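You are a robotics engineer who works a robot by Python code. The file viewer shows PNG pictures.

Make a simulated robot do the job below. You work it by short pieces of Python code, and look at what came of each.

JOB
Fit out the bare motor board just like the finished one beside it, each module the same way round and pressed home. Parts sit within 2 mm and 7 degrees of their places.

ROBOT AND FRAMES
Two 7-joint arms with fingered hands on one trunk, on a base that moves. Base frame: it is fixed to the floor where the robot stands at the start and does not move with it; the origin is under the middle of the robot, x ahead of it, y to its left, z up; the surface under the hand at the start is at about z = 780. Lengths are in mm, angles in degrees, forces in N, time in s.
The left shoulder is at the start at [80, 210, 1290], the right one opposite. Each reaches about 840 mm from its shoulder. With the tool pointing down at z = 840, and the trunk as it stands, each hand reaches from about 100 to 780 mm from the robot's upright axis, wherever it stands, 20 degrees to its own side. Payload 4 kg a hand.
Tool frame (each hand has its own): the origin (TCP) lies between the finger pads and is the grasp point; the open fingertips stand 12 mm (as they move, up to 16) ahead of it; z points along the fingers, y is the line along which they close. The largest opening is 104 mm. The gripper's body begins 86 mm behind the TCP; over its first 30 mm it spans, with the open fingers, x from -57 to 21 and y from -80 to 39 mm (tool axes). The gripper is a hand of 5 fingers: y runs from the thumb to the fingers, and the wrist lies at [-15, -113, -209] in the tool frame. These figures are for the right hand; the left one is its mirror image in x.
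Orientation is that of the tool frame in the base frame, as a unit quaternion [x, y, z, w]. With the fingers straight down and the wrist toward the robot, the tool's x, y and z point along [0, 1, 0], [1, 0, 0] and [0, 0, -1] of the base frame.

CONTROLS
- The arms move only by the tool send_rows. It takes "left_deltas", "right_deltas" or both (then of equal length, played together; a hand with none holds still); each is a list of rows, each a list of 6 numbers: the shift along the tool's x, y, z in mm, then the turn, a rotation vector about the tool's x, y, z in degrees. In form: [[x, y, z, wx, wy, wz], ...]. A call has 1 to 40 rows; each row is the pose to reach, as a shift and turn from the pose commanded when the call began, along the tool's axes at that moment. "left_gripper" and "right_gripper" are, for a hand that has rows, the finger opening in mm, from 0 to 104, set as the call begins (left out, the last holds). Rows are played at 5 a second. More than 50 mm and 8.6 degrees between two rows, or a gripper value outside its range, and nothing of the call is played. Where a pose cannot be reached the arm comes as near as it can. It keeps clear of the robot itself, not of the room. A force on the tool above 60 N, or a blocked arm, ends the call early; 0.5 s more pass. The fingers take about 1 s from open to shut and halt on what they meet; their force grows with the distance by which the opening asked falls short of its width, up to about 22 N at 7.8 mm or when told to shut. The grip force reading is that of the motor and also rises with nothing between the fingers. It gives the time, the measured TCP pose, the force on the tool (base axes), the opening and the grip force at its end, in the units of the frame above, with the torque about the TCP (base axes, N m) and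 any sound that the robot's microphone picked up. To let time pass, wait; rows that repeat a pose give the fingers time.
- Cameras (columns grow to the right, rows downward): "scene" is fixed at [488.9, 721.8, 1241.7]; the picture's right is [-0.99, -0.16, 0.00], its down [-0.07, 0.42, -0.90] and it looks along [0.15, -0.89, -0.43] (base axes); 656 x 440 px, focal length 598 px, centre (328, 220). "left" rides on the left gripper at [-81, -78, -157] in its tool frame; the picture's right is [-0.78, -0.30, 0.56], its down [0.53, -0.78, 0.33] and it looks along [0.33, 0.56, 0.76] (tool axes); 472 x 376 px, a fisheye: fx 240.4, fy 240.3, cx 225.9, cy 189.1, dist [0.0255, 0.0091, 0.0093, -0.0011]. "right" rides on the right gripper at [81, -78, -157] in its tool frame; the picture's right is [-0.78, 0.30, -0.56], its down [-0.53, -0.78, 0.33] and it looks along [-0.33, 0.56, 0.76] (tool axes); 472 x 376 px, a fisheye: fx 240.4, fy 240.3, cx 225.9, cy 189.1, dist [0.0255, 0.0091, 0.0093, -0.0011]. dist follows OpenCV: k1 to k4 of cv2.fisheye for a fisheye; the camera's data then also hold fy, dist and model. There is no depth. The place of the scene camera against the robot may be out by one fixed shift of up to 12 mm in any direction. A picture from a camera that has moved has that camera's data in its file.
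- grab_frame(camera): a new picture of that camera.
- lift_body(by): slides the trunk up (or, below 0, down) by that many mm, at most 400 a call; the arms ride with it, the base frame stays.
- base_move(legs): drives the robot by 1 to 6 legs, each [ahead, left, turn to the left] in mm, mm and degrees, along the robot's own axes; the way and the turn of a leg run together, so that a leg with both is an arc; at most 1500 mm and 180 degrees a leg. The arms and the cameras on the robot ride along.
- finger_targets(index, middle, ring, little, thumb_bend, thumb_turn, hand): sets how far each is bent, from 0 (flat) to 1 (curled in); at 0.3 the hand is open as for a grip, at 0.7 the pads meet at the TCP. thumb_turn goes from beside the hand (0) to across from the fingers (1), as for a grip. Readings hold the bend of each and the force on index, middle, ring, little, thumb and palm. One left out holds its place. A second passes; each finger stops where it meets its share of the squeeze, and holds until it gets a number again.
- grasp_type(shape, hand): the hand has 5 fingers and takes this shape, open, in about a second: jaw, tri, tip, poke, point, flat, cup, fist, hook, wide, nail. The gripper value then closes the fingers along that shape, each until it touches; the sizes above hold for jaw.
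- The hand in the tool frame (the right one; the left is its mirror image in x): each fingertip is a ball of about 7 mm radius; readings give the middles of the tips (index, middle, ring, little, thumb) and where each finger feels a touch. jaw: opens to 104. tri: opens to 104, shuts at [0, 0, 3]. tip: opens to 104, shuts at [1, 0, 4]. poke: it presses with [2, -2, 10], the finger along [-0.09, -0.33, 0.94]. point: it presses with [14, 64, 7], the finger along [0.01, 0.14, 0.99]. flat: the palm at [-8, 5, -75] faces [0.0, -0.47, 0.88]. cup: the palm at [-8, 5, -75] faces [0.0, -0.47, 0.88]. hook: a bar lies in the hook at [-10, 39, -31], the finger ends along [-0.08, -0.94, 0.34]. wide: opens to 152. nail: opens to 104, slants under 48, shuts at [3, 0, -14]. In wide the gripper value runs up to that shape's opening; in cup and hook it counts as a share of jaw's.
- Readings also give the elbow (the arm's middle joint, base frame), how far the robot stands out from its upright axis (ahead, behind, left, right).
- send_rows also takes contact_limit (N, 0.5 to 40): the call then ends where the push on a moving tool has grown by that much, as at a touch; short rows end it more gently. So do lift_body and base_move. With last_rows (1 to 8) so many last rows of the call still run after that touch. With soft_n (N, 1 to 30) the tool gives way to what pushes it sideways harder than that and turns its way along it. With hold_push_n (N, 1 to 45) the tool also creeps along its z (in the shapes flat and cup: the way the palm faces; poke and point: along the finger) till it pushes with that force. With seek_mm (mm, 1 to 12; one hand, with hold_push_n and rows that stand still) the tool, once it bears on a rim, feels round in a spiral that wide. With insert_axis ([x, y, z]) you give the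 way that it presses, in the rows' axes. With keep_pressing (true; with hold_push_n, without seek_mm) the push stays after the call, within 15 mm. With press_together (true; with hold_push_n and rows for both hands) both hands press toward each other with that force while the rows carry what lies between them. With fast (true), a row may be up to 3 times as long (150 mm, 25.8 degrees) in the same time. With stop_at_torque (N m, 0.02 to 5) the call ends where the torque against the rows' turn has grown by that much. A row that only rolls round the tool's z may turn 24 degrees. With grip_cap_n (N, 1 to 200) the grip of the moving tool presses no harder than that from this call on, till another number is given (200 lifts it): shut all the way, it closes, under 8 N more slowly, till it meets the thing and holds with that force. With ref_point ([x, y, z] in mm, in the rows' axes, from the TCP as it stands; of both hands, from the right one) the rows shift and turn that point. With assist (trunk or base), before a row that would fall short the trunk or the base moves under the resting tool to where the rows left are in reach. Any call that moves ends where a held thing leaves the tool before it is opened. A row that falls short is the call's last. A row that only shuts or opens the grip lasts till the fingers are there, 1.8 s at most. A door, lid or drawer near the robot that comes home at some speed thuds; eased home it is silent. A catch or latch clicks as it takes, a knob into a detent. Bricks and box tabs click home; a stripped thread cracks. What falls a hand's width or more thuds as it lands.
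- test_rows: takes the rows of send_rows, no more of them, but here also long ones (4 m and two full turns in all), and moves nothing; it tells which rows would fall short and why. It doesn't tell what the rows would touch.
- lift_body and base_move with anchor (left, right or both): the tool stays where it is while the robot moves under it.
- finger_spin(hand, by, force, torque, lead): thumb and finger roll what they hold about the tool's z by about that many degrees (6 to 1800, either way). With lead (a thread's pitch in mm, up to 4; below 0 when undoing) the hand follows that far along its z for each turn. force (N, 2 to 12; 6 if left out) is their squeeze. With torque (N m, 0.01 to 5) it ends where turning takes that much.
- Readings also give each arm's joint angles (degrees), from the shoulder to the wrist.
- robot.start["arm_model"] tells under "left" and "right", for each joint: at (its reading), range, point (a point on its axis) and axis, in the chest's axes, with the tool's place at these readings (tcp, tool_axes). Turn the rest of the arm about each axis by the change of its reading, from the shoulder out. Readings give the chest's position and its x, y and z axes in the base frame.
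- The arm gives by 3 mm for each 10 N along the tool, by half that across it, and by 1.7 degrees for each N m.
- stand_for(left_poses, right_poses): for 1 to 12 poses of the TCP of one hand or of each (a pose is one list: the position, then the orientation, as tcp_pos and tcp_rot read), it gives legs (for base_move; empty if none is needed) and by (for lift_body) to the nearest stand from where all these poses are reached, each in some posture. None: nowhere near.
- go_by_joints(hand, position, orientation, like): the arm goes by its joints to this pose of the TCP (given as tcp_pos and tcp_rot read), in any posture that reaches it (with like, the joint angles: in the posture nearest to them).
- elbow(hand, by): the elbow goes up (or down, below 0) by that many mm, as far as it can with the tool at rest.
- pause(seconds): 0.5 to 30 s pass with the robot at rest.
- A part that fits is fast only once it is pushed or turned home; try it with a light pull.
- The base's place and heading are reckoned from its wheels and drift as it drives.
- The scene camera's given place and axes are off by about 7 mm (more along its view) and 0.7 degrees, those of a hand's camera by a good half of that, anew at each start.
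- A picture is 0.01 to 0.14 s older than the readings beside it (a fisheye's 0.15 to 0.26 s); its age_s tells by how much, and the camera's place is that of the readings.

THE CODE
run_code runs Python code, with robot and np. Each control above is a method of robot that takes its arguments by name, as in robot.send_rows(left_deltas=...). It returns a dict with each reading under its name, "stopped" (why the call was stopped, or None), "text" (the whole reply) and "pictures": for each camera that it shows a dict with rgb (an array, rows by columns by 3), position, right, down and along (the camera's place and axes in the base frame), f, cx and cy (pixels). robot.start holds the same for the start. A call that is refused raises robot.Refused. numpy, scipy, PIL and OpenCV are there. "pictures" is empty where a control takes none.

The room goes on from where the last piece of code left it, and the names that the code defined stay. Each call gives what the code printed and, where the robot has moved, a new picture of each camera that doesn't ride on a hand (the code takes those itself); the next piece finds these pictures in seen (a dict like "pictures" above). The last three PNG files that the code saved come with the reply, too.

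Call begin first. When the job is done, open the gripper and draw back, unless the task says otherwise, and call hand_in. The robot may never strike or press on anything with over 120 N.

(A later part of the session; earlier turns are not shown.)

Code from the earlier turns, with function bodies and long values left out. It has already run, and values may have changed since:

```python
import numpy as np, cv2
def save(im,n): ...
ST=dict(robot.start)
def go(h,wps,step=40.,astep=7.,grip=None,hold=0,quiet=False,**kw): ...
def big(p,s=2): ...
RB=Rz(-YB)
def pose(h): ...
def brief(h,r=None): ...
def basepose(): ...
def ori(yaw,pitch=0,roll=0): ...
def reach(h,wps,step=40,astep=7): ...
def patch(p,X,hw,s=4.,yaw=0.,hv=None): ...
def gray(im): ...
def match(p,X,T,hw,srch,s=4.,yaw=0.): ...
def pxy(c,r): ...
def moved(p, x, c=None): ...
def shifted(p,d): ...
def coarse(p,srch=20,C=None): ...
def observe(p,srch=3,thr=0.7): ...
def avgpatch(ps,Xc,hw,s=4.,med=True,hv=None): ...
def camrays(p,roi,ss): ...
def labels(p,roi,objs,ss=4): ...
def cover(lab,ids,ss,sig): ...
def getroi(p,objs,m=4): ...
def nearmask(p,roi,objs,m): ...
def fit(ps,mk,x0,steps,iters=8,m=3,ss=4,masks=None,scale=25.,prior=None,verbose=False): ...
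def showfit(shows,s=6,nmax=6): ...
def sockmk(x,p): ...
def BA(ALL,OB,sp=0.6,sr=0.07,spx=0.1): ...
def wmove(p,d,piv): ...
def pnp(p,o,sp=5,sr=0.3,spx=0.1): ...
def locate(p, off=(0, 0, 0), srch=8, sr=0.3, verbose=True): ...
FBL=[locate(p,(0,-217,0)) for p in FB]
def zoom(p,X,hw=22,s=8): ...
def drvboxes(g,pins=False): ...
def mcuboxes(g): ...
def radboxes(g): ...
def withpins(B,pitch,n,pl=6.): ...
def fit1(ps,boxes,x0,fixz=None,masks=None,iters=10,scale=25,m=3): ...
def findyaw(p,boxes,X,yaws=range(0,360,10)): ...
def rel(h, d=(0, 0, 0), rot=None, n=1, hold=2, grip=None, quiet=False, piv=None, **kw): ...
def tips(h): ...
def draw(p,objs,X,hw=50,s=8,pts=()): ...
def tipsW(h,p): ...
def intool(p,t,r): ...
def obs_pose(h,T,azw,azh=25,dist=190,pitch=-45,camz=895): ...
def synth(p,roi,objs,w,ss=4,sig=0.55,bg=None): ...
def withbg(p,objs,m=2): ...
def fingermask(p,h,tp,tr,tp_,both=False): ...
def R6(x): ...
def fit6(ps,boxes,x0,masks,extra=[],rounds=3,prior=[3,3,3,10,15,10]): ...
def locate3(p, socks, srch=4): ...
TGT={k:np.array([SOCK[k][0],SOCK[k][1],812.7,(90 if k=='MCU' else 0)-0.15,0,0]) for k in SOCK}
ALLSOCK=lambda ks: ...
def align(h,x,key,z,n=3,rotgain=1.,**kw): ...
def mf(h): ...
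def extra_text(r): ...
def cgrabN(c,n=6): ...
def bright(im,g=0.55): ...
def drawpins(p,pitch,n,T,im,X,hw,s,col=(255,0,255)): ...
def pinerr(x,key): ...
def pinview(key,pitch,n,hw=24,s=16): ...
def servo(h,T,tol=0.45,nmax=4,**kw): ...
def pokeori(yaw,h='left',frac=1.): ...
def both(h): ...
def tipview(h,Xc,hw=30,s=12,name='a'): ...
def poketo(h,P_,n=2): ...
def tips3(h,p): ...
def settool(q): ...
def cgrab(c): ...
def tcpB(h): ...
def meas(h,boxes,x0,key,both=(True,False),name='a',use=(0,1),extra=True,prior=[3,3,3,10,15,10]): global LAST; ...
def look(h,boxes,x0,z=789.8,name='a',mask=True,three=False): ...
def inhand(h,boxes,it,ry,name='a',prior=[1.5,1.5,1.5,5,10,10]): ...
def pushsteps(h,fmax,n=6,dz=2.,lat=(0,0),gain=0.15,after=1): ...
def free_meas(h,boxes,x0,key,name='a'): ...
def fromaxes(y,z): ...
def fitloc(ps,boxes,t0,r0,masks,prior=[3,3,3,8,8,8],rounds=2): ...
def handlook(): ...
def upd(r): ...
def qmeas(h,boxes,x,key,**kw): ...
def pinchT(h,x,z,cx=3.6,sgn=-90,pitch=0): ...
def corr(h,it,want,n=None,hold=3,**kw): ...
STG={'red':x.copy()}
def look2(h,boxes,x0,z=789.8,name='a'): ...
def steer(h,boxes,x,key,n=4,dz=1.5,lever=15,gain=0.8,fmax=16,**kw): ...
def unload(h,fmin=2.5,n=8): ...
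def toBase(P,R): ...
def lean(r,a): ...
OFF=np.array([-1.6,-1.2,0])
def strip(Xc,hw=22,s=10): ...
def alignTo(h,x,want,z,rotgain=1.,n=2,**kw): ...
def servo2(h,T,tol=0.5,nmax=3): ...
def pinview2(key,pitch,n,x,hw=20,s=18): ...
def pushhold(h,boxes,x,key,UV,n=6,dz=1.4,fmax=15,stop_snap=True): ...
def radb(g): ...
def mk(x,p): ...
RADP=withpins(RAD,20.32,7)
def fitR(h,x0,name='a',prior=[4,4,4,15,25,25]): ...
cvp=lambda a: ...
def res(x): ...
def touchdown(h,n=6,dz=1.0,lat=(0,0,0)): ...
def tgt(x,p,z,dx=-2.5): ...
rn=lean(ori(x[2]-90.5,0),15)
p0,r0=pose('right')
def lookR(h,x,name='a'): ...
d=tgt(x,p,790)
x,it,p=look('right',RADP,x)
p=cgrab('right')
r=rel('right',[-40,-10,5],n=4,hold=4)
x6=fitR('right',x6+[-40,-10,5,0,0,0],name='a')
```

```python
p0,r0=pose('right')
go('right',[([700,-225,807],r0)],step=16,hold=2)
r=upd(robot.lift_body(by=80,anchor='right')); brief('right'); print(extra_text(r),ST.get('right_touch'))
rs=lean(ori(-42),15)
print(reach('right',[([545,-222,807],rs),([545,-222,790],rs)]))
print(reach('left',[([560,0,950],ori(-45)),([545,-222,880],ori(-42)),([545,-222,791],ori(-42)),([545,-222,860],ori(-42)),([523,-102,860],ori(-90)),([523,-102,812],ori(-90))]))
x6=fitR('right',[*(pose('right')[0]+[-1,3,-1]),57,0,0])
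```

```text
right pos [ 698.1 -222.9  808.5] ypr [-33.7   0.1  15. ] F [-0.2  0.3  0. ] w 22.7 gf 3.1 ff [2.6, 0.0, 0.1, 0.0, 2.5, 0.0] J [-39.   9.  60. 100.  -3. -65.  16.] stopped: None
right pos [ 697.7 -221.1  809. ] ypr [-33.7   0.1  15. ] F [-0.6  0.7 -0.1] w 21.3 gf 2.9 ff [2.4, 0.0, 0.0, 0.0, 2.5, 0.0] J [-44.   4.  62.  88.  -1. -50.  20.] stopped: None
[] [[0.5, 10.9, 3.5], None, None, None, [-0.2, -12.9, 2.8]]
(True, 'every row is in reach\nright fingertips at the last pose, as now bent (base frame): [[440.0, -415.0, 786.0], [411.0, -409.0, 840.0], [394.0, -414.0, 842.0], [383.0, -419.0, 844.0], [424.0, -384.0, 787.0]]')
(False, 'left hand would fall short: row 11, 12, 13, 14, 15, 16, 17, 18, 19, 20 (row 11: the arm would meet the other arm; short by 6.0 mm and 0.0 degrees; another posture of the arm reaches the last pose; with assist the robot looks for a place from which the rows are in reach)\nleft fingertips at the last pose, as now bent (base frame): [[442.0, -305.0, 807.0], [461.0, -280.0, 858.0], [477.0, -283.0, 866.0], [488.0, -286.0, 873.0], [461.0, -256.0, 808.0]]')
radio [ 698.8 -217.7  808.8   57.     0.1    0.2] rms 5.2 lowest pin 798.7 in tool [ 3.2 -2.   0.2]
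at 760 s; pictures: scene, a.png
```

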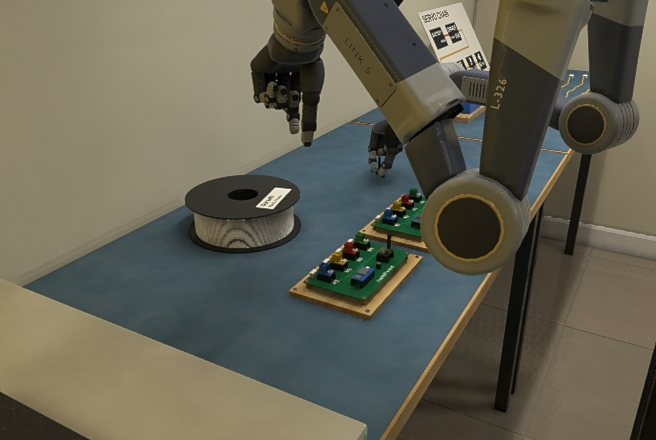

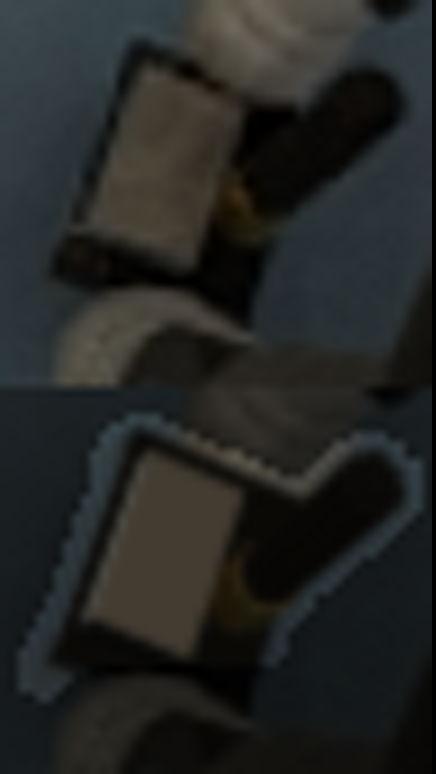

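```python
go('right',[([545,-224,807],rs)],step=16,astep=3,hold=3)
z=(pose('right')[0][2]+cgrab('right')['tp'][2])/2
rel('right',[0,0,794.0-z],n=4,hold=2)
for i in range(5):
    rel('right',[0,0,-0.9],n=1,hold=2,quiet=True); F=mf('right'); print(pose('right')[0][2].round(1),F,ST['right_finger forces'])
    if F[2]>1.0: break
rel('right',[0,0,0.4],n=1,hold=5,grip=36)
rel('right',[0,0,45],n=5,hold=4)
x,it,p=look('right',RADP,[547,-220,49])
STG['radio']=x+[*OFF[:2],0]
```

```text
right pos [ 545.2 -225.1  805.8] ypr [-42.2   0.   14.7] F [-0.1  0.4 -0.4] w 21.3 gf 3.1 ff [2.4, 0.1, 0.0, 0.0, 2.4, 0.0] J [-32. -35.  27. 108. -11. -44.  67.] stopped: None
right pos [ 544.8 -225.4  795.6] ypr [-42.2   0.   14.7] F [ 0.4 -0.1 -0.6] w 21.3 gf 2.7 ff [2.4, 0.1, 0.0, 0.0, 2.4, 0.0] J [-33. -35.  27. 106. -12. -42.  69.] stopped: None
795.6 [0.4 0.2 0.2] [2.4, 0.0, 0.1, 0.0, 2.4, 0.0]
793.7 [ 0.1 -0.2 -0.3] [2.4, 0.1, 0.0, 0.0, 2.4, 0.1]
792.3 [-0.3  0.2  0.1] [2.4, 0.0, 0.0, 0.0, 2.4, 0.0]
791.7 [ 0.2 -0.1  1. ] [2.7, 0.0, 0.0, 0.0, 3.8, 0.0]
791.7 [-1.9 -0.3  6.1] [4.4, 0.1, 0.0, 0.1, 8.4, 0.1]
right pos [ 546.7 -224.8  792.3] ypr [-42.2  -0.   14.8] F [ 0.  -0.6  5. ] w 33.8 gf 0.0 ff [0.4, 0.1, 0.0, 0.1, 4.1, 0.0] J [-32. -34.  27. 105. -13. -42.  69.] stopped: None
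right pos [ 546.  -224.6  835.2] ypr [-42.2  -0.   14.8] F [-0.1 -0.7 -0.6] w 36.5 gf 0.1 ff [0.0, 0.0, 0.0, 0.1, 0.0, 0.1] J [-33. -36.  29. 114.  -9. -49.  65.] stopped: None
module [ 547.1  -220.35   48.22] rms 4.5 in tool [-9.39 -0.15 44.31] rel yaw 90.5
at 774 s; pictures: scene, a.png
```

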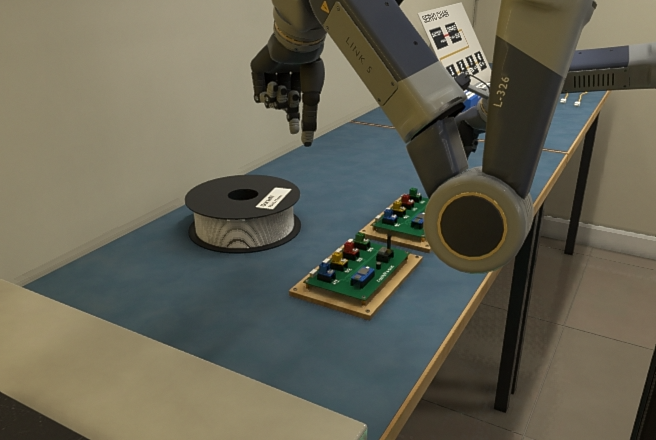

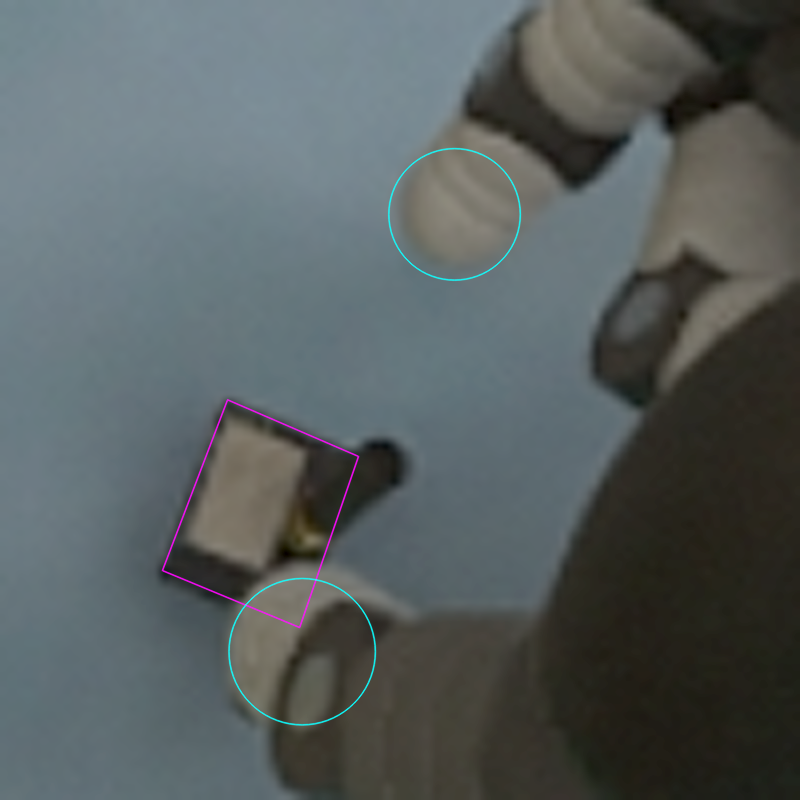

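```python
go('right',[(pose('right')[0]+[0,0,50],None),([680,-340,930],ori(-10,-15))],grip=12)
r=upd(robot.base_move(legs=[[-150,-95,0]])); print(extra_text(r),r['stopped'],basepose())
brief('left'); brief('right'); print(RB.apply(ST['left_elbow']),RB.apply(ST['right_elbow']))
xs=STG['radio']; rl=ori(xs[2]-89)
wps=[([520,-60,950],ori(-40)),([*xs[:2],900],rl),([*xs[:2],845],rl)]
print(reach('left',wps+[([*xs[:2],790],rl),([*xs[:2],860],rl),([523,-102,860],ori(-90)),([523,-102,812],ori(-90))]))
Po,Ro=obs_pose('right',TGT['RAD'][:2],48,13,190); print(Po)
print(reach('right',[(Po+[0,-70,80],Ro),(Po,Ro)]))
```

```text
right pos [ 679.  -342.7  930.5] ypr [ -9.8 -14.9  -0.2] F [-0.6 -0.3 -0.4] w 13.6 gf 0.1 ff [0.0, 0.0, 0.0, 0.1, 0.0, 0.0] J [-77. -47.  79. 101.  30. -40.  20.] stopped: None
[] None (array([ 48.1, -24.9]), 0.3)
left pos [ 445.9  131.9 1020. ] ypr [-40.   0.   0.] F [-0.  -0.4  0. ] w 35.8 gf 0.1 ff [0.0, 0.0, 0.0, 0.0, 0.0, 0.0] J [  45.   18.  -41.  123.   37. -102.  -23.] stopped: None
right pos [ 526.8 -437.   930.5] ypr [ -9.9 -14.9  -0.1] F [ 0.4  0.1 -1.4] w 13.6 gf 0.1 ff [0.1, 0.1, 0.1, 0.0, 0.1, 0.0] J [-77. -47.  79. 101.  30. -40.  20.] stopped: None
[ 172.98658156  247.20496071 1001.2       ] [  61.33830402 -450.60788104 1090.2       ]
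(True, 'every row is in reach\nleft fingertips at the last pose, as now bent (base frame): [[444.0, -304.0, 808.0], [463.0, -279.0, 859.0], [479.0, -282.0, 867.0], [490.0, -285.0, 874.0], [463.0, -255.0, 809.0]]')
[ 578.62061892 -214.17957557  839.13856429]
(True, 'every row is in reach\nright fingertips at the last pose, as now bent (base frame): [[475.0, -402.0, 845.0], [432.0, -423.0, 870.0], [428.0, -441.0, 873.0], [425.0, -453.0, 877.0], [457.0, -408.0, 827.0]]')
at 778 s; pictures: scene
```

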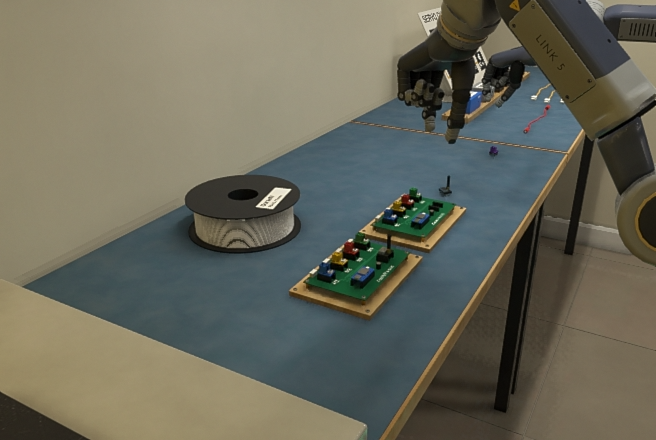

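```python
go('left',[([520,-40,950],ori(-55)),([540,-110,890],ori(-75))],hold=4)
q=locate(cgrab('left'),off=[0,0,0],srch=14,sr=0.8)
q=locate(cgrab('left'),off=[*q['corr'][:2],0],srch=6,sr=0.07)
cs=[q['corr']]
go('left',[([540,-150,885],ori(-60))],hold=4)
q=locate(cgrab('left'),off=[*q['corr'][:2],0],srch=6,sr=0.07); cs.append(q['corr'])
OFF=np.array([*np.mean(cs,0)[:2],0]); print(OFF)
go('left',[([*(xs[:2]-OFF[:2]),885],rl),([*(xs[:2]-OFF[:2]),845],rl)],hold=4)
print(RB.apply(ST['left_elbow']))
x,it,p=look2('left',RADP,xs)
save(big(p),'b')
```

```text
left pos [ 540.3 -108.3  889.1] ypr [-74.7  -0.   -0.2] F [0.8 1.  0.8] w 36.0 gf 0.1 ff [0.1, 0.0, 0.0, 0.1, 0.1, 0.0] J [  4.  40. -50.  68.  51. -64. -37.] stopped: None
locate n 13 corr [-0.54 -0.17  0.39 -0.   -0.19  0.12] err 0.1 0.28
locate n 13 corr [-0.6  -0.17  0.55  0.   -0.03  0.09] err 0.11 0.38
left pos [ 541.2 -151.7  886. ] ypr [-60.5   0.2   0.2] F [ 0.4 -0.6  0.2] w 36.0 gf 0.0 ff [0.0, 0.1, 0.0, 0.0, 0.1, 0.0] J [ -4.  39. -50.  68.  37. -59. -13.] stopped: None
locate n 10 corr [ 0.61 -0.97  1.19 -0.   -0.01 -0.01] err 0.09 0.15
[ 0.00544564 -0.57109666  0.        ]
left pos [ 545.8 -221.9  845.2] ypr [-40.6   0.1  -0.1] F [ 0.9 -0.4  0.1] w 36.0 gf 0.0 ff [0.0, 0.1, 0.0, 0.0, 0.0, 0.0] J [-22.  43. -47.  52.  17. -50.  22.] stopped: None
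[ 313.75575071  124.75868264 1063.6       ]
locate n 3 corr [-1.11 -0.2   0.99 -0.01 -0.01  0.14] err 0.07 0.1
module [ 546.61 -222.74   48.47] rms 4.6 in tool [ 0.36  1.98 57.28] rel yaw 88.9 | free z [-0.64  0.96 54.72]
at 784 s; pictures: scene, a.png, b.png
```

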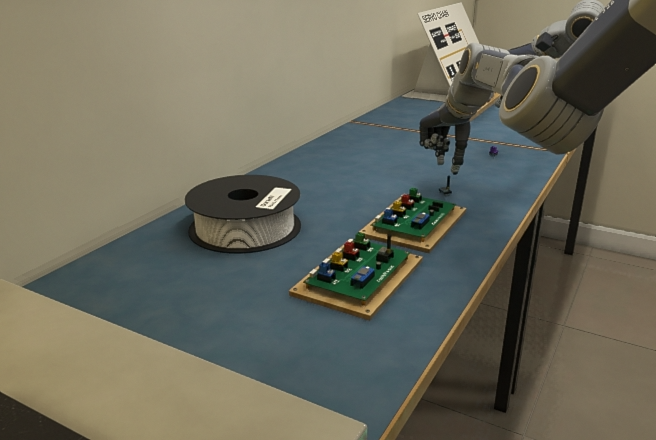

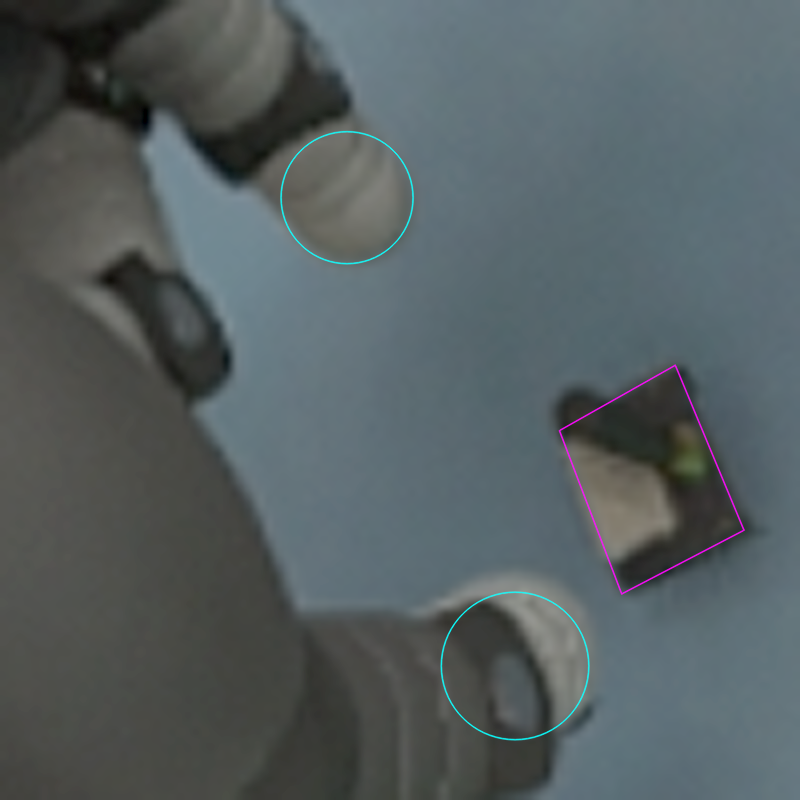

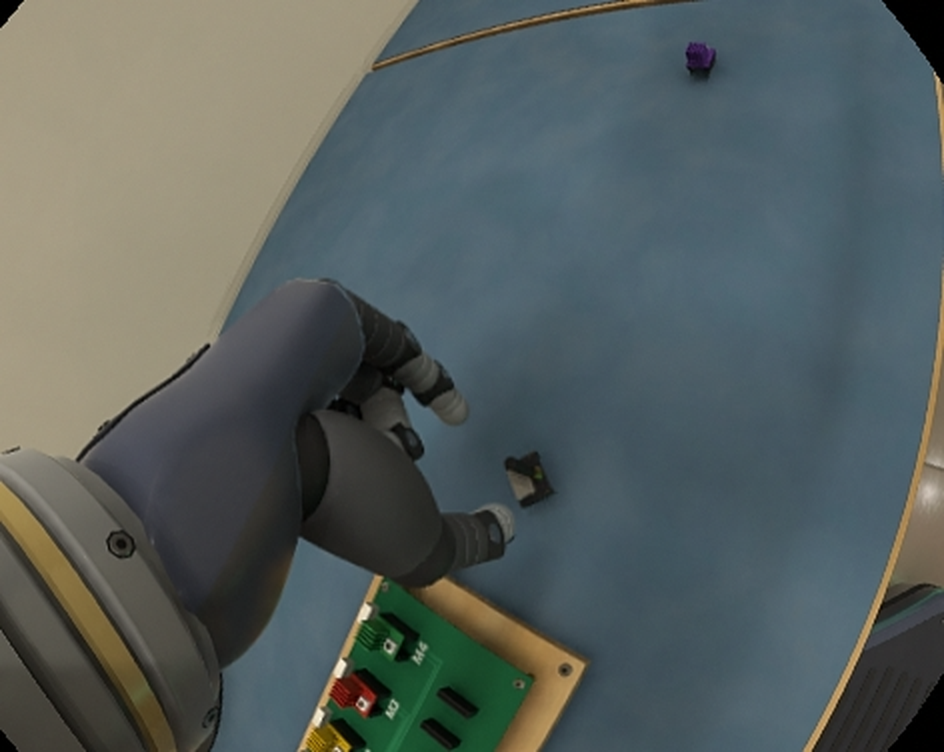

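```python
corr('left',it,[-0.5,-0.8,30],hold=4)
x,it,p=look2('left',RADP,x)
corr('left',it,[-0.5,-0.8,14],hold=4)
x,it,p=look2('left',RADP,x)
corr('left',it,[-0.5,-0.8,5],hold=4)
x,it,p=look2('left',RADP,x)
```

```text
left pos [ 548.5 -221.3  817.6] ypr [-40.6   0.1  -0.1] F [ 0.4  0.1 -0.1] w 36.0 gf 0.1 ff [0.0, 0.0, 0.1, 0.1, 0.1, 0.1] J [-24.  43. -46.  46.  17. -45.  21.] stopped: None
locate n 3 corr [ 0.65  0.2   0.86  0.   -0.01  0.03] err 0.04 0.06
module [ 546.88 -222.82   48.85] rms 4.6 in tool [-0.59  0.43 29.85] rel yaw 89.4 | free z [-1.02 -0.07 28.76]
left pos [ 547.5 -221.2  803.5] ypr [-40.6   0.1  -0.1] F [-0.4 -0.4  0.4] w 36.0 gf 0.1 ff [0.1, 0.0, 0.0, 0.0, 0.0, 0.0] J [-25.  43. -46.  43.  17. -42.  21.] stopped: None
locate n 3 corr [ 0.41 -1.22  1.25 -0.   -0.01  0.07] err 0.05 0.08
module [ 547.22 -222.66   48.11] rms 4.6 in tool [-0.87  0.16 14.22] rel yaw 88.6 | free z [-1.06 -0.05 13.79]
left pos [ 548.5 -221.7  792.4] ypr [-40.6   0.1  -0.1] F [ 0.6 -1.  -0.6] w 36.0 gf 0.0 ff [0.0, 0.1, 0.1, 0.0, 0.0, 0.0] J [-26.  43. -46.  40.  18. -40.  21.] stopped: None
locate n 3 corr [-1.71 -0.82  0.59  0.   -0.02  0.06] err 0.07 0.1
module [ 547.26 -222.87   47.78] rms 4.1 in tool [-1.25 -0.44  4.3 ] rel yaw 88.3 | free z [-0.87 -0.05  5.16]
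at 788 s; pictures: scene, a.png
```

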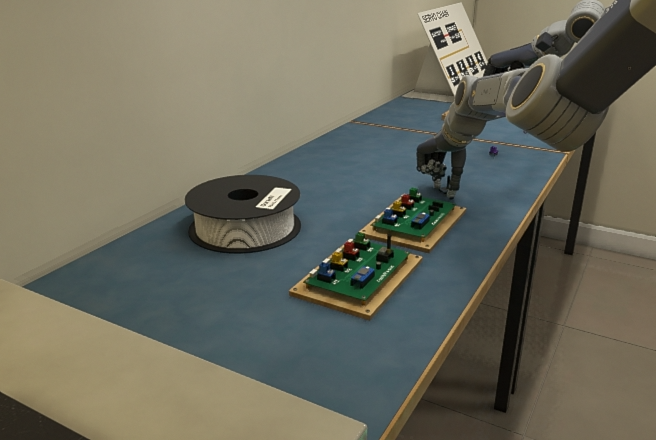

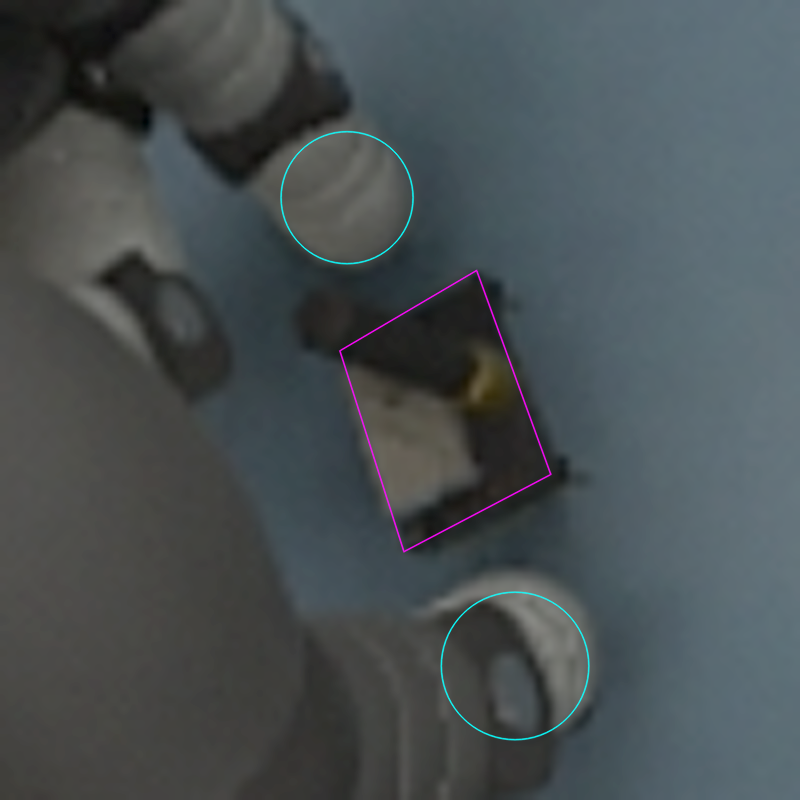

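```python
p0,r0=pose('left'); rel('left',r0.apply([it[0]+0.2,it[1]+0.8,0]),n=1,hold=2,quiet=True)
touchdown('left',dz=0.8)
x,it,p=look2('left',RADP,x)
rel('left',[0,0,0.9],n=1,hold=11,grip=0,grip_cap_n=6)
print(tips('left'),ST.get('left_touch'))
x,it,p=look2('left',RADP,x)
r=rel('left',[0,0,7],n=3,hold=6); print(extra_text(r),ST.get('left_touch'))
x6=fitR('left',[*x[:2],796,x[2],0,0],name='c')
p=cgrab('left'); save(bright(draw(p,[],p['tp'],50,8,tipsW('left',p)),.7),'b')
```

```text
z 792.5 [0.2, 0.0, 0.0, 0.0, 0.1, 0.0] [-0.2  0.3  0.3]
 z 792.5 [0.4, 0.0, 0.1, 0.0, 0.1, 0.0] [-0.1 -0.2  0.9]
 z 792.4 [2.1, 0.1, 0.0, 0.0, 0.9, 0.1] [-0.3  0.6  3.1]
locate n 3 corr [-0.84 -0.55  0.62  0.01  0.04 -0.04] err 0.12 0.22
module [ 546.93 -222.63   48.69] rms 4.3 in tool [ 0.21 -2.88  3.41] rel yaw 89.3 | free z [-0.37 -3.57  2.29]
left pos [ 550.3 -225.9  792.1] ypr [-40.5  -0.5  -0.4] F [0.5 0.1 3.2] w 15.0 gf 5.8 ff [9.1, 0.0, 0.1, 0.1, 5.9, 0.0] J [-26.  43. -46.  39.  17. -39.  22.] stopped: None
[[ -0.5  17.4   4.6]
 [  0.4 -16.8   2.6]] [[-0.7, 14.8, 7.3], None, None, None, [-0.2, -10.8, 3.4]]
locate n 3 corr [-0.76 -0.36  0.3   0.01 -0.03  0.12] err 0.06 0.08
module [ 547.65 -223.31   50.07] rms 5.6 in tool [ 0.45 -2.51  3.76] rel yaw 90.6 | free z [-1.4  -2.77 -0.06]
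left pos [ 548.6 -224.5  798.8] ypr [-40.7  -0.2  -0.3] F [-0.2  0.   0.5] w 15.0 gf 6.3 ff [6.2, 0.1, 0.0, 0.1, 6.1, 0.1] J [-26.  43. -46.  41.  17. -40.  21.] stopped: None
[] [[0.1, 11.3, 4.2], None, None, None, [0.4, -11.3, 3.4]]
radio [ 545.6 -225.2  802.4   49.2   -2.7   -2.2] rms 4.2 lowest pin 791.6 in tool [-3.6 -3.1 -3.8]
at 795 s; pictures: scene, a.png, c.png, b.png
```

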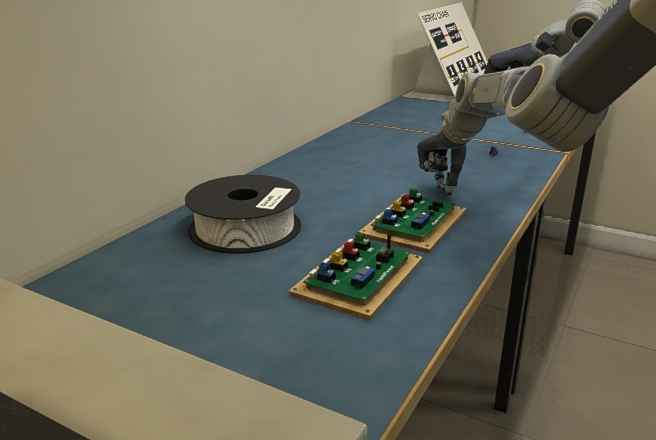

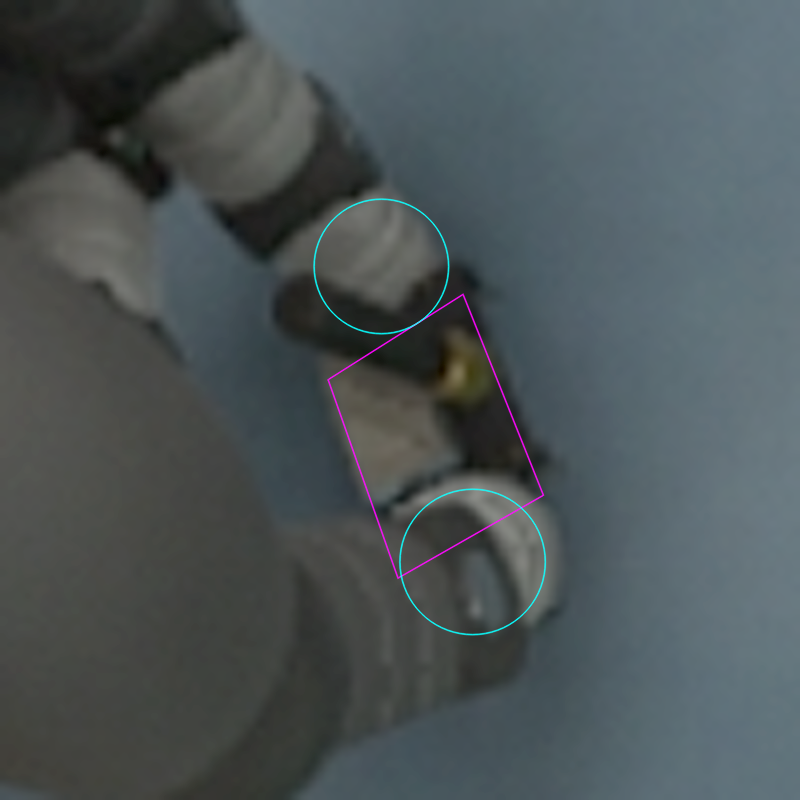

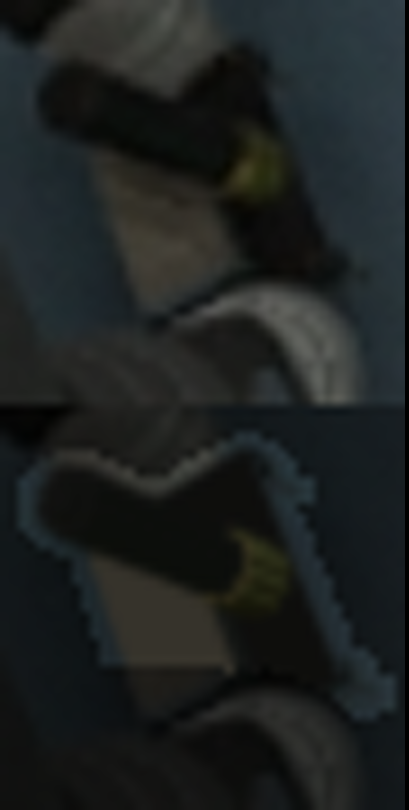

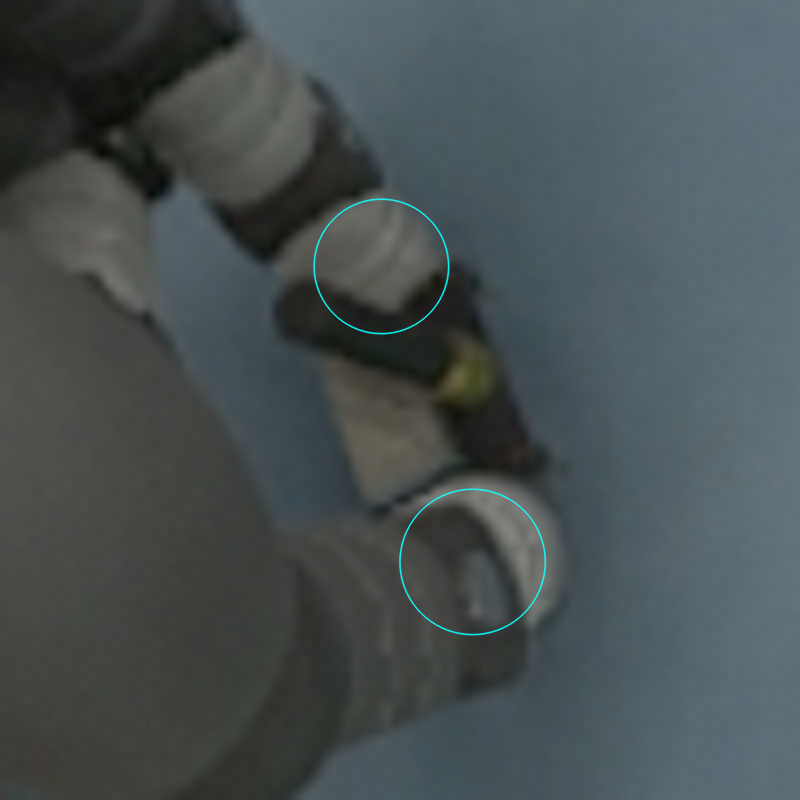

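```python
key='RAD'; print(TGT[key])
IT=np.array([0,0,2.5])
r=ori(-90); T=np.array([*TGT[key][:2],830])-r.apply(IT)-OFF
p0,r0=pose('left')
go('left',[(p0+[0,0,45],r0),(T+[0,0,15],r),(T,r)],step=18,astep=5,hold=2)
print(RB.apply(ST['left_elbow']),ST.get('left_touch'))
Po,Ro=obs_pose('right',TGT[key][:2],48,13,190)
wps=[(Po+[0,-90,60],Ro),(Po,Ro)]
print(reach('right',wps))
go('right',wps,hold=4)
x=meas('left',RADP,[*TGT[key][:2],830,0,0,0],key)
save(np.hstack([big(q) for q in LAST['qs']]),'b')
```

```text
[ 523.17717093 -101.94199324  812.7          -0.15          0.            0.        ]
left pos [ 522.6 -101.2  833.4] ypr [-90.    0.1  -0. ] F [ 0.  -0.3  0.2] w 15.0 gf 6.1 ff [6.2, 0.1, 0.0, 0.1, 6.3, 0.1] J [  3.  40. -53.  57.  62. -63. -60.] stopped: None
[ 306.6727019   209.42042382 1054.4       ] [[-0.3, 11.5, 3.9], None, None, None, [-0.1, -11.0, 3.6]]
(True, 'every row is in reach\nright fingertips at the last pose, as now bent (base frame): [[477.0, -402.0, 845.0], [434.0, -423.0, 870.0], [430.0, -440.0, 873.0], [427.0, -453.0, 877.0], [459.0, -407.0, 827.0]]')
right pos [ 579.2 -215.   836.7] ypr [ 34.6 -45.1   0.2] F [-0.6 -0.4 -0.4] w 13.5 gf 0.0 ff [0.0, 0.0, 0.0, 0.1, 0.0, 0.0] J [-105.  -43.   61.   65.   17.   33.   25.] stopped: None
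locate n 10 corr [-0.18 -0.64  0.27 -0.   -0.03 -0.01] err 0.1 0.19
 feats ['w4', 'M3', 'M4', 't1', 't2', 't3', 't4', 'cap'] [-1.48  0.38 -1.03 -0.05  0.02  0.04] [0.08 0.03 0.03 0.04 0.06 0.1  0.13 0.3 ]
module [ 522.26 -102.23  830.9    -0.29   -1.37    0.2 ] err [-0.92 -0.28 18.2  -0.14 -1.37  0.2 ] pins [-0.67 -0.25 12.5 ] rms 5.9 tcp [ 522.74 -100.73  833.03] in tool [-0.48  1.5   2.13]
at 802 s; pictures: scene, a.png, b.png
```

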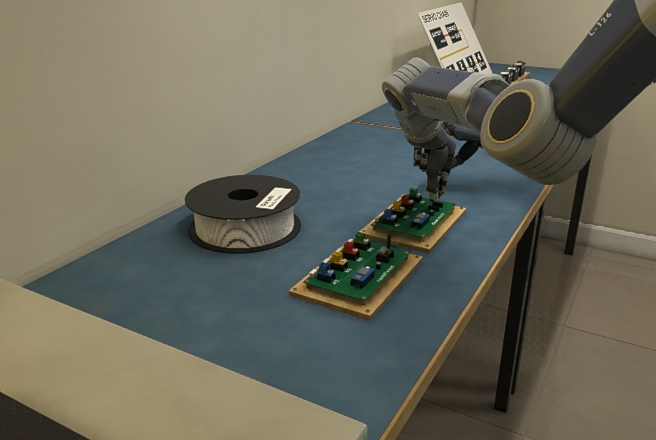

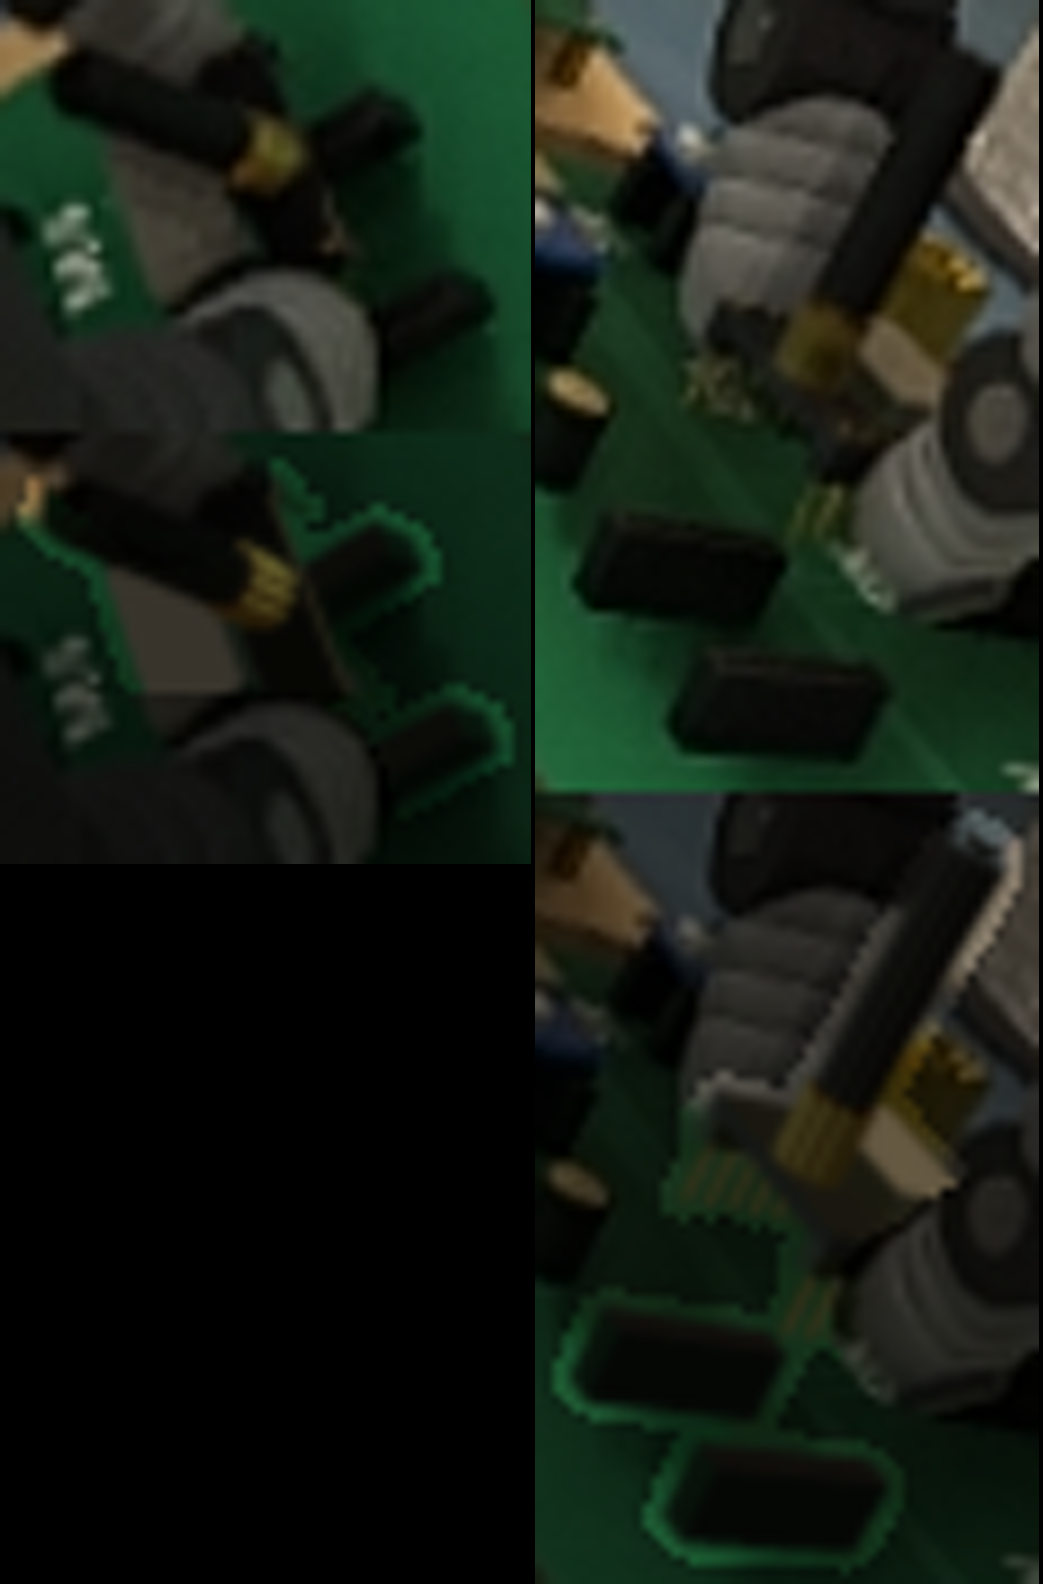

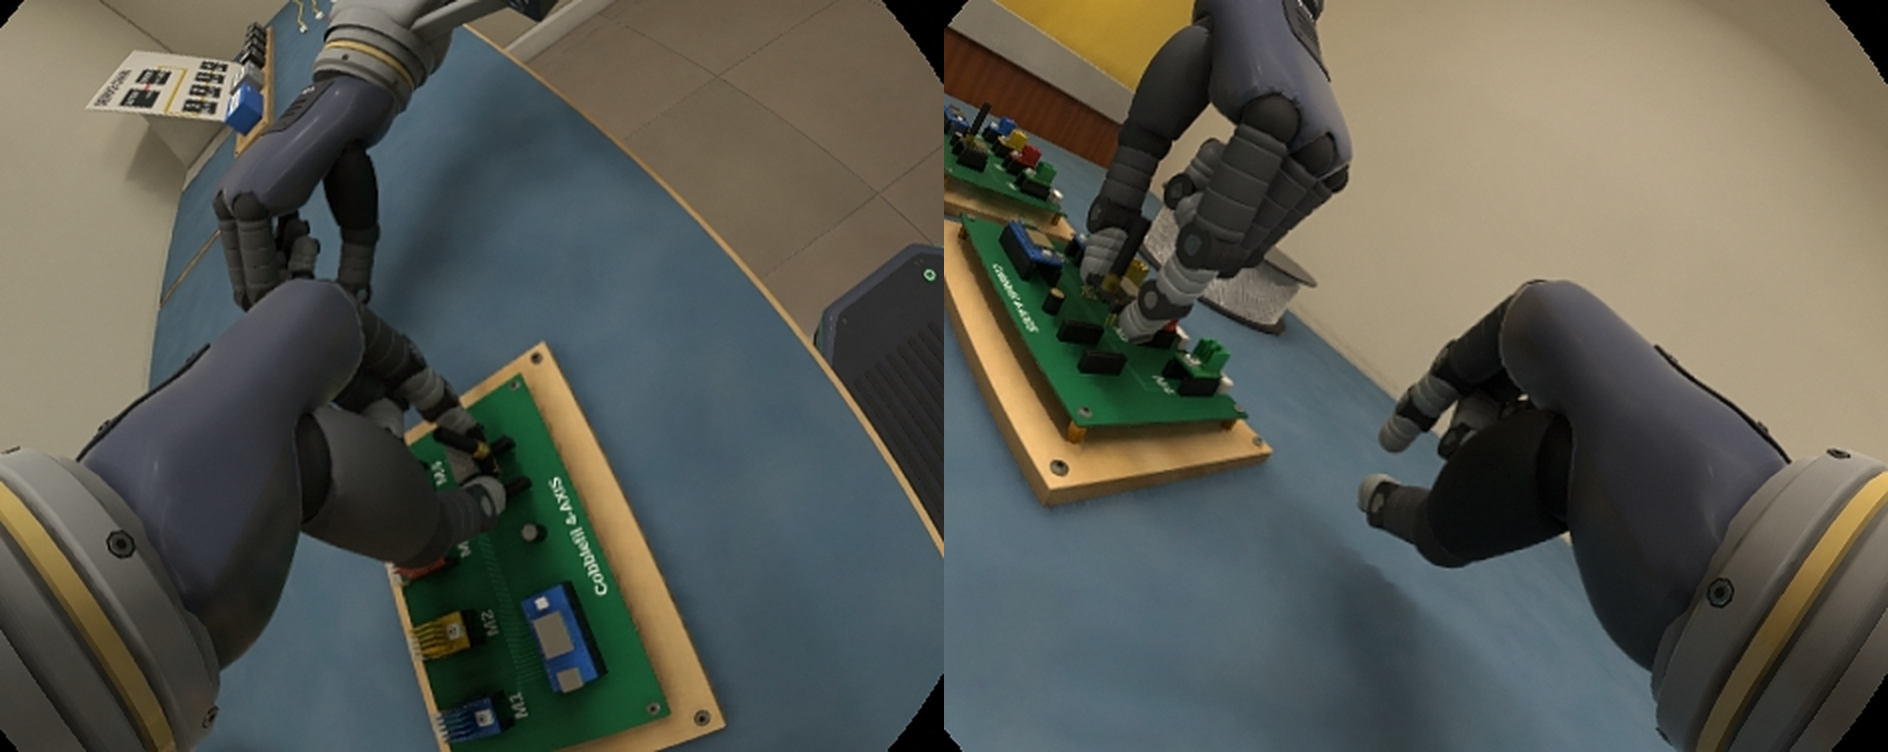

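```python
xr_,sd,rms,sh=fit6(FBL,RADP,TGT['RAD'],None,extra=ALLSOCK(['RAD'])); print('reference',(xr_-TGT['RAD']).round(2),rms)
want=TGT[key]+[0,-0.1,0,0,0,0]
x=alignTo('left',x,want,824,rotgain=0.8,n=3,hold=4,quiet=True)
x=qmeas('left',RADP,x,key)
x=alignTo('left',x,want,821.2,rotgain=0.5,n=2,hold=4,quiet=True)
x=qmeas('left',RADP,x,key); print(mf('left'))
save(pinview2(key,20.32,7,x,hw=22,s=16),'b'); save(pinview(key,20.32,7,hw=28,s=13),'a')
```

```text
reference [ 0.51 -0.04 -0.41  0.63 -0.75  0.28] 5.430994368586356
   err [-0.07 -0.65 11.21 -0.04 -0.87  0.11] pins [ 0.08 -0.63  5.51] tcp [ 523.5 -101.2  826.2]
   err [ 0.16  0.21  8.22 -0.84  0.07 -0.01] pins [0.15 0.21 2.52] tcp [ 523.8 -100.1  823.1]
[0.4 0.1 0.1]
at 805 s; pictures: scene, b.png, a.png
```

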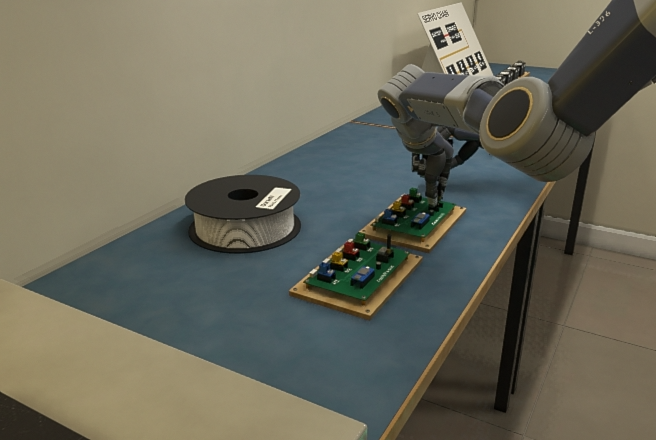

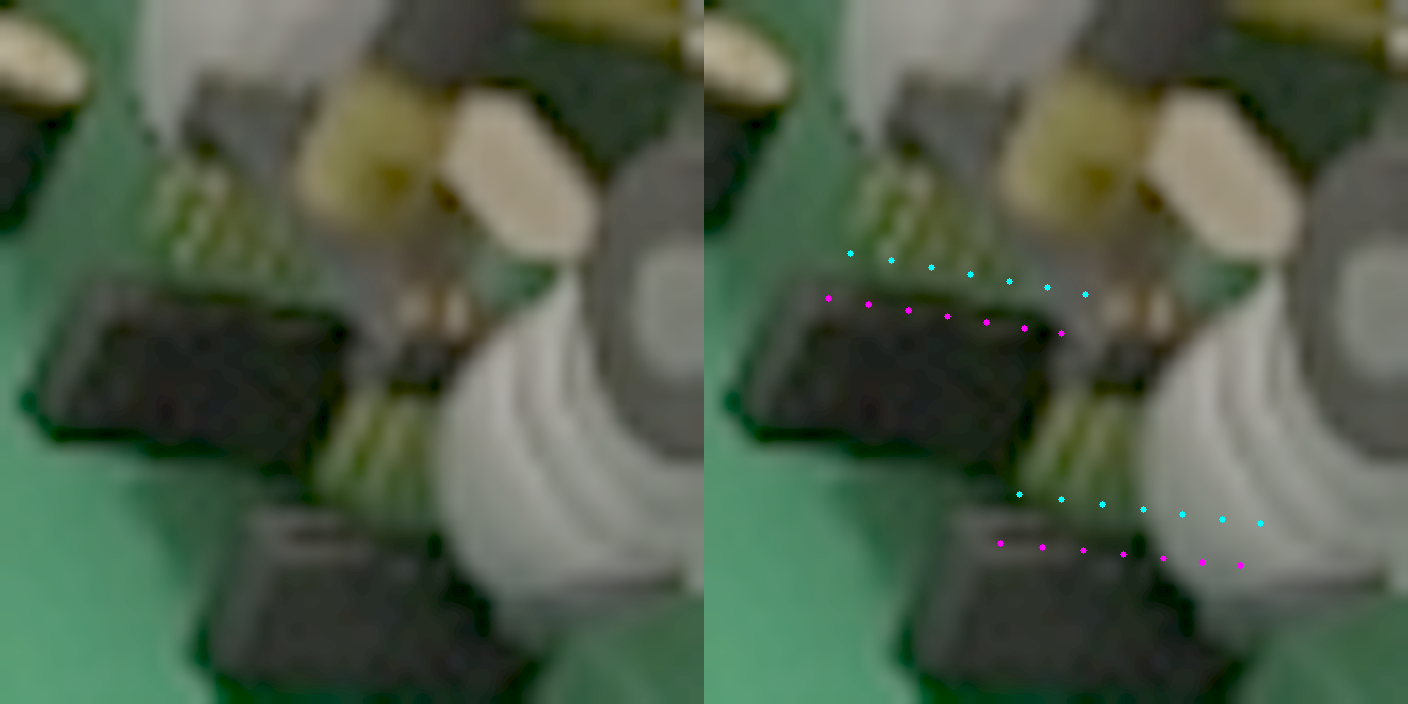

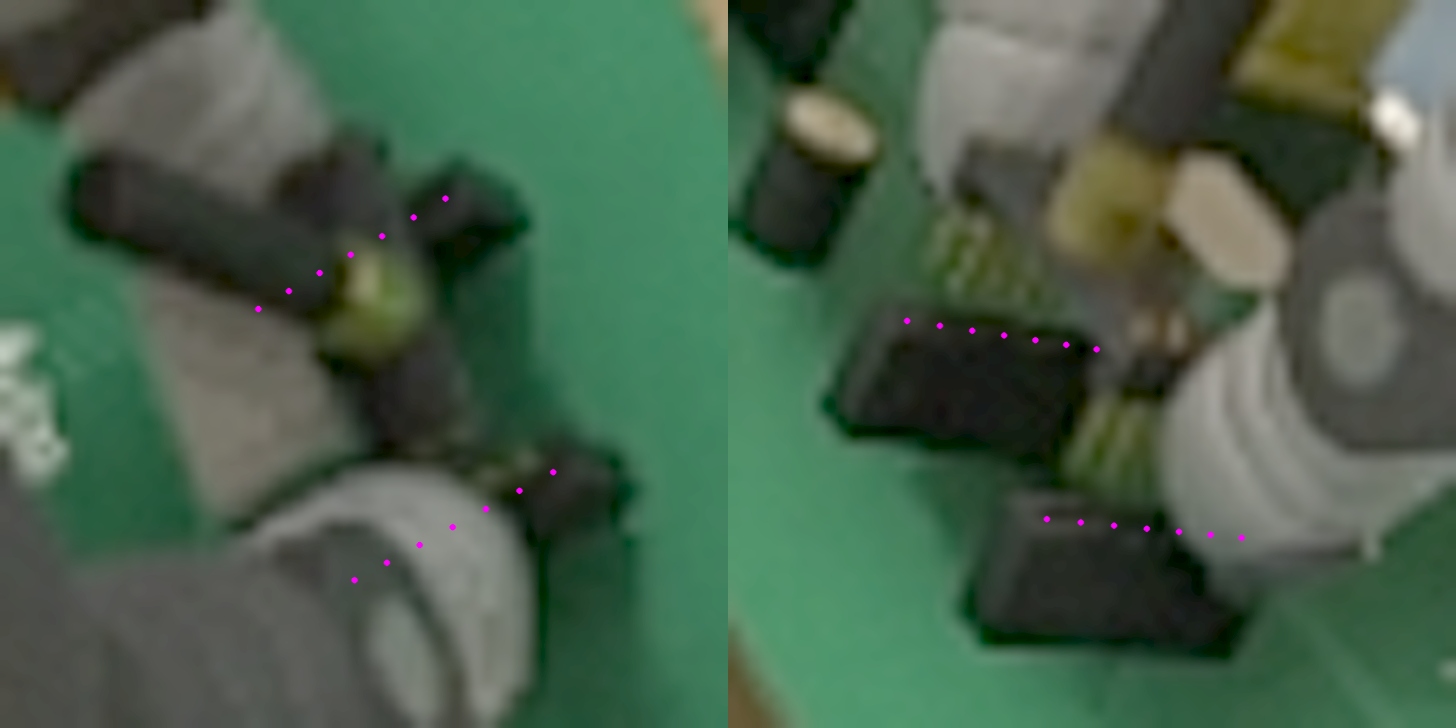

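```python
def pushR(x,n,dz=1.1,fmax=6,UV=(0.25,-0.05)):
    for i in range(n):
        e=(x-TGT[key])[:2]; d=np.clip((np.array(UV)-e)*0.6,-0.6,0.6)
        r=rel('left',[d[0],d[1],-dz],n=1,hold=3,quiet=True); F=mf('left')
        print(d.round(2),F,ST['left_finger forces'],extra_text(r))
        x=qmeas('left',RADP,x,key); print('      tcp above pcb',(LAST['tp'][2]-x[2]).round(2))
        if abs(F[:2]).max()>3 or F[2]>fmax or 'snap' in r['text']: break
    return x
x=pushR(x,7)
save(pinview(key,20.32,7,hw=28,s=13),'b')
```

```text
[ 0.05 -0.16] [-0.2  0.5 -0.2] [6.0, 0.0, 0.0, 0.0, 6.4, 0.0] []
   err [ 0.02  0.42  7.39  0.14 -0.76  0.99] pins [0.15 0.6  1.69] tcp [ 523.5 -100.4  822.3]
      tcp above pcb 2.25
[ 0.14 -0.28] [0.1 0.2 0.3] [6.2, 0.1, 0.0, 0.0, 6.4, 0.1] []
   err [0.39 0.48 6.91 0.8  1.8  0.98] pins [0.07 0.64 1.22] tcp [ 523.9 -100.4  821.8]
      tcp above pcb 2.16
[-0.08 -0.32] [0.1 1.1 0.8] [5.8, 0.0, 0.0, 0.0, 6.6, 0.1] []
   err [ 0.23 -0.09  6.42 -0.94  0.28  1.35] pins [0.18 0.15 0.73] tcp [ 523.6 -100.8  820.4]
      tcp above pcb 1.28
[0.01 0.02] [0.2 0.8 1.6] [5.9, 0.0, 0.0, 0.1, 6.4, 0.0] []
   err [ 0.7  -0.24  5.9   0.03  3.95  1.89] pins [0.   0.09 0.23] tcp [ 524.  -100.8  819.3]
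      tcp above pcb 0.66
[-0.27  0.12] [0.2 0.2 2.1] [6.4, 0.1, 0.1, 0.0, 6.2, 0.1] []
   err [ 0.17 -0.14  5.52 -0.79 -0.35  1.94] pins [ 0.24  0.2  -0.18] tcp [ 523.4 -100.6  818.7]
      tcp above pcb 0.52
[0.05 0.05] [0.6 0.4 3.1] [6.1, 0.0, 0.0, 0.0, 6.2, 0.0] []
   err [ 0.67 -0.32  5.5  -0.05  4.27  2.16] pins [-0.08  0.07 -0.17] tcp [ 523.8 -100.6  818.2]
      tcp above pcb -0.04
[-0.25  0.16] [0.2 0.5 3.4] [6.2, 0.1, 0.0, 0.0, 6.1, 0.0] []
   err [ 0.87 -0.24  5.13 -0.31  5.74  0.77] pins [-0.14 -0.09 -0.52] tcp [ 523.8 -100.3  816.7]
      tcp above pcb -1.11
at 811 s; pictures: scene, a.png, b.png
```

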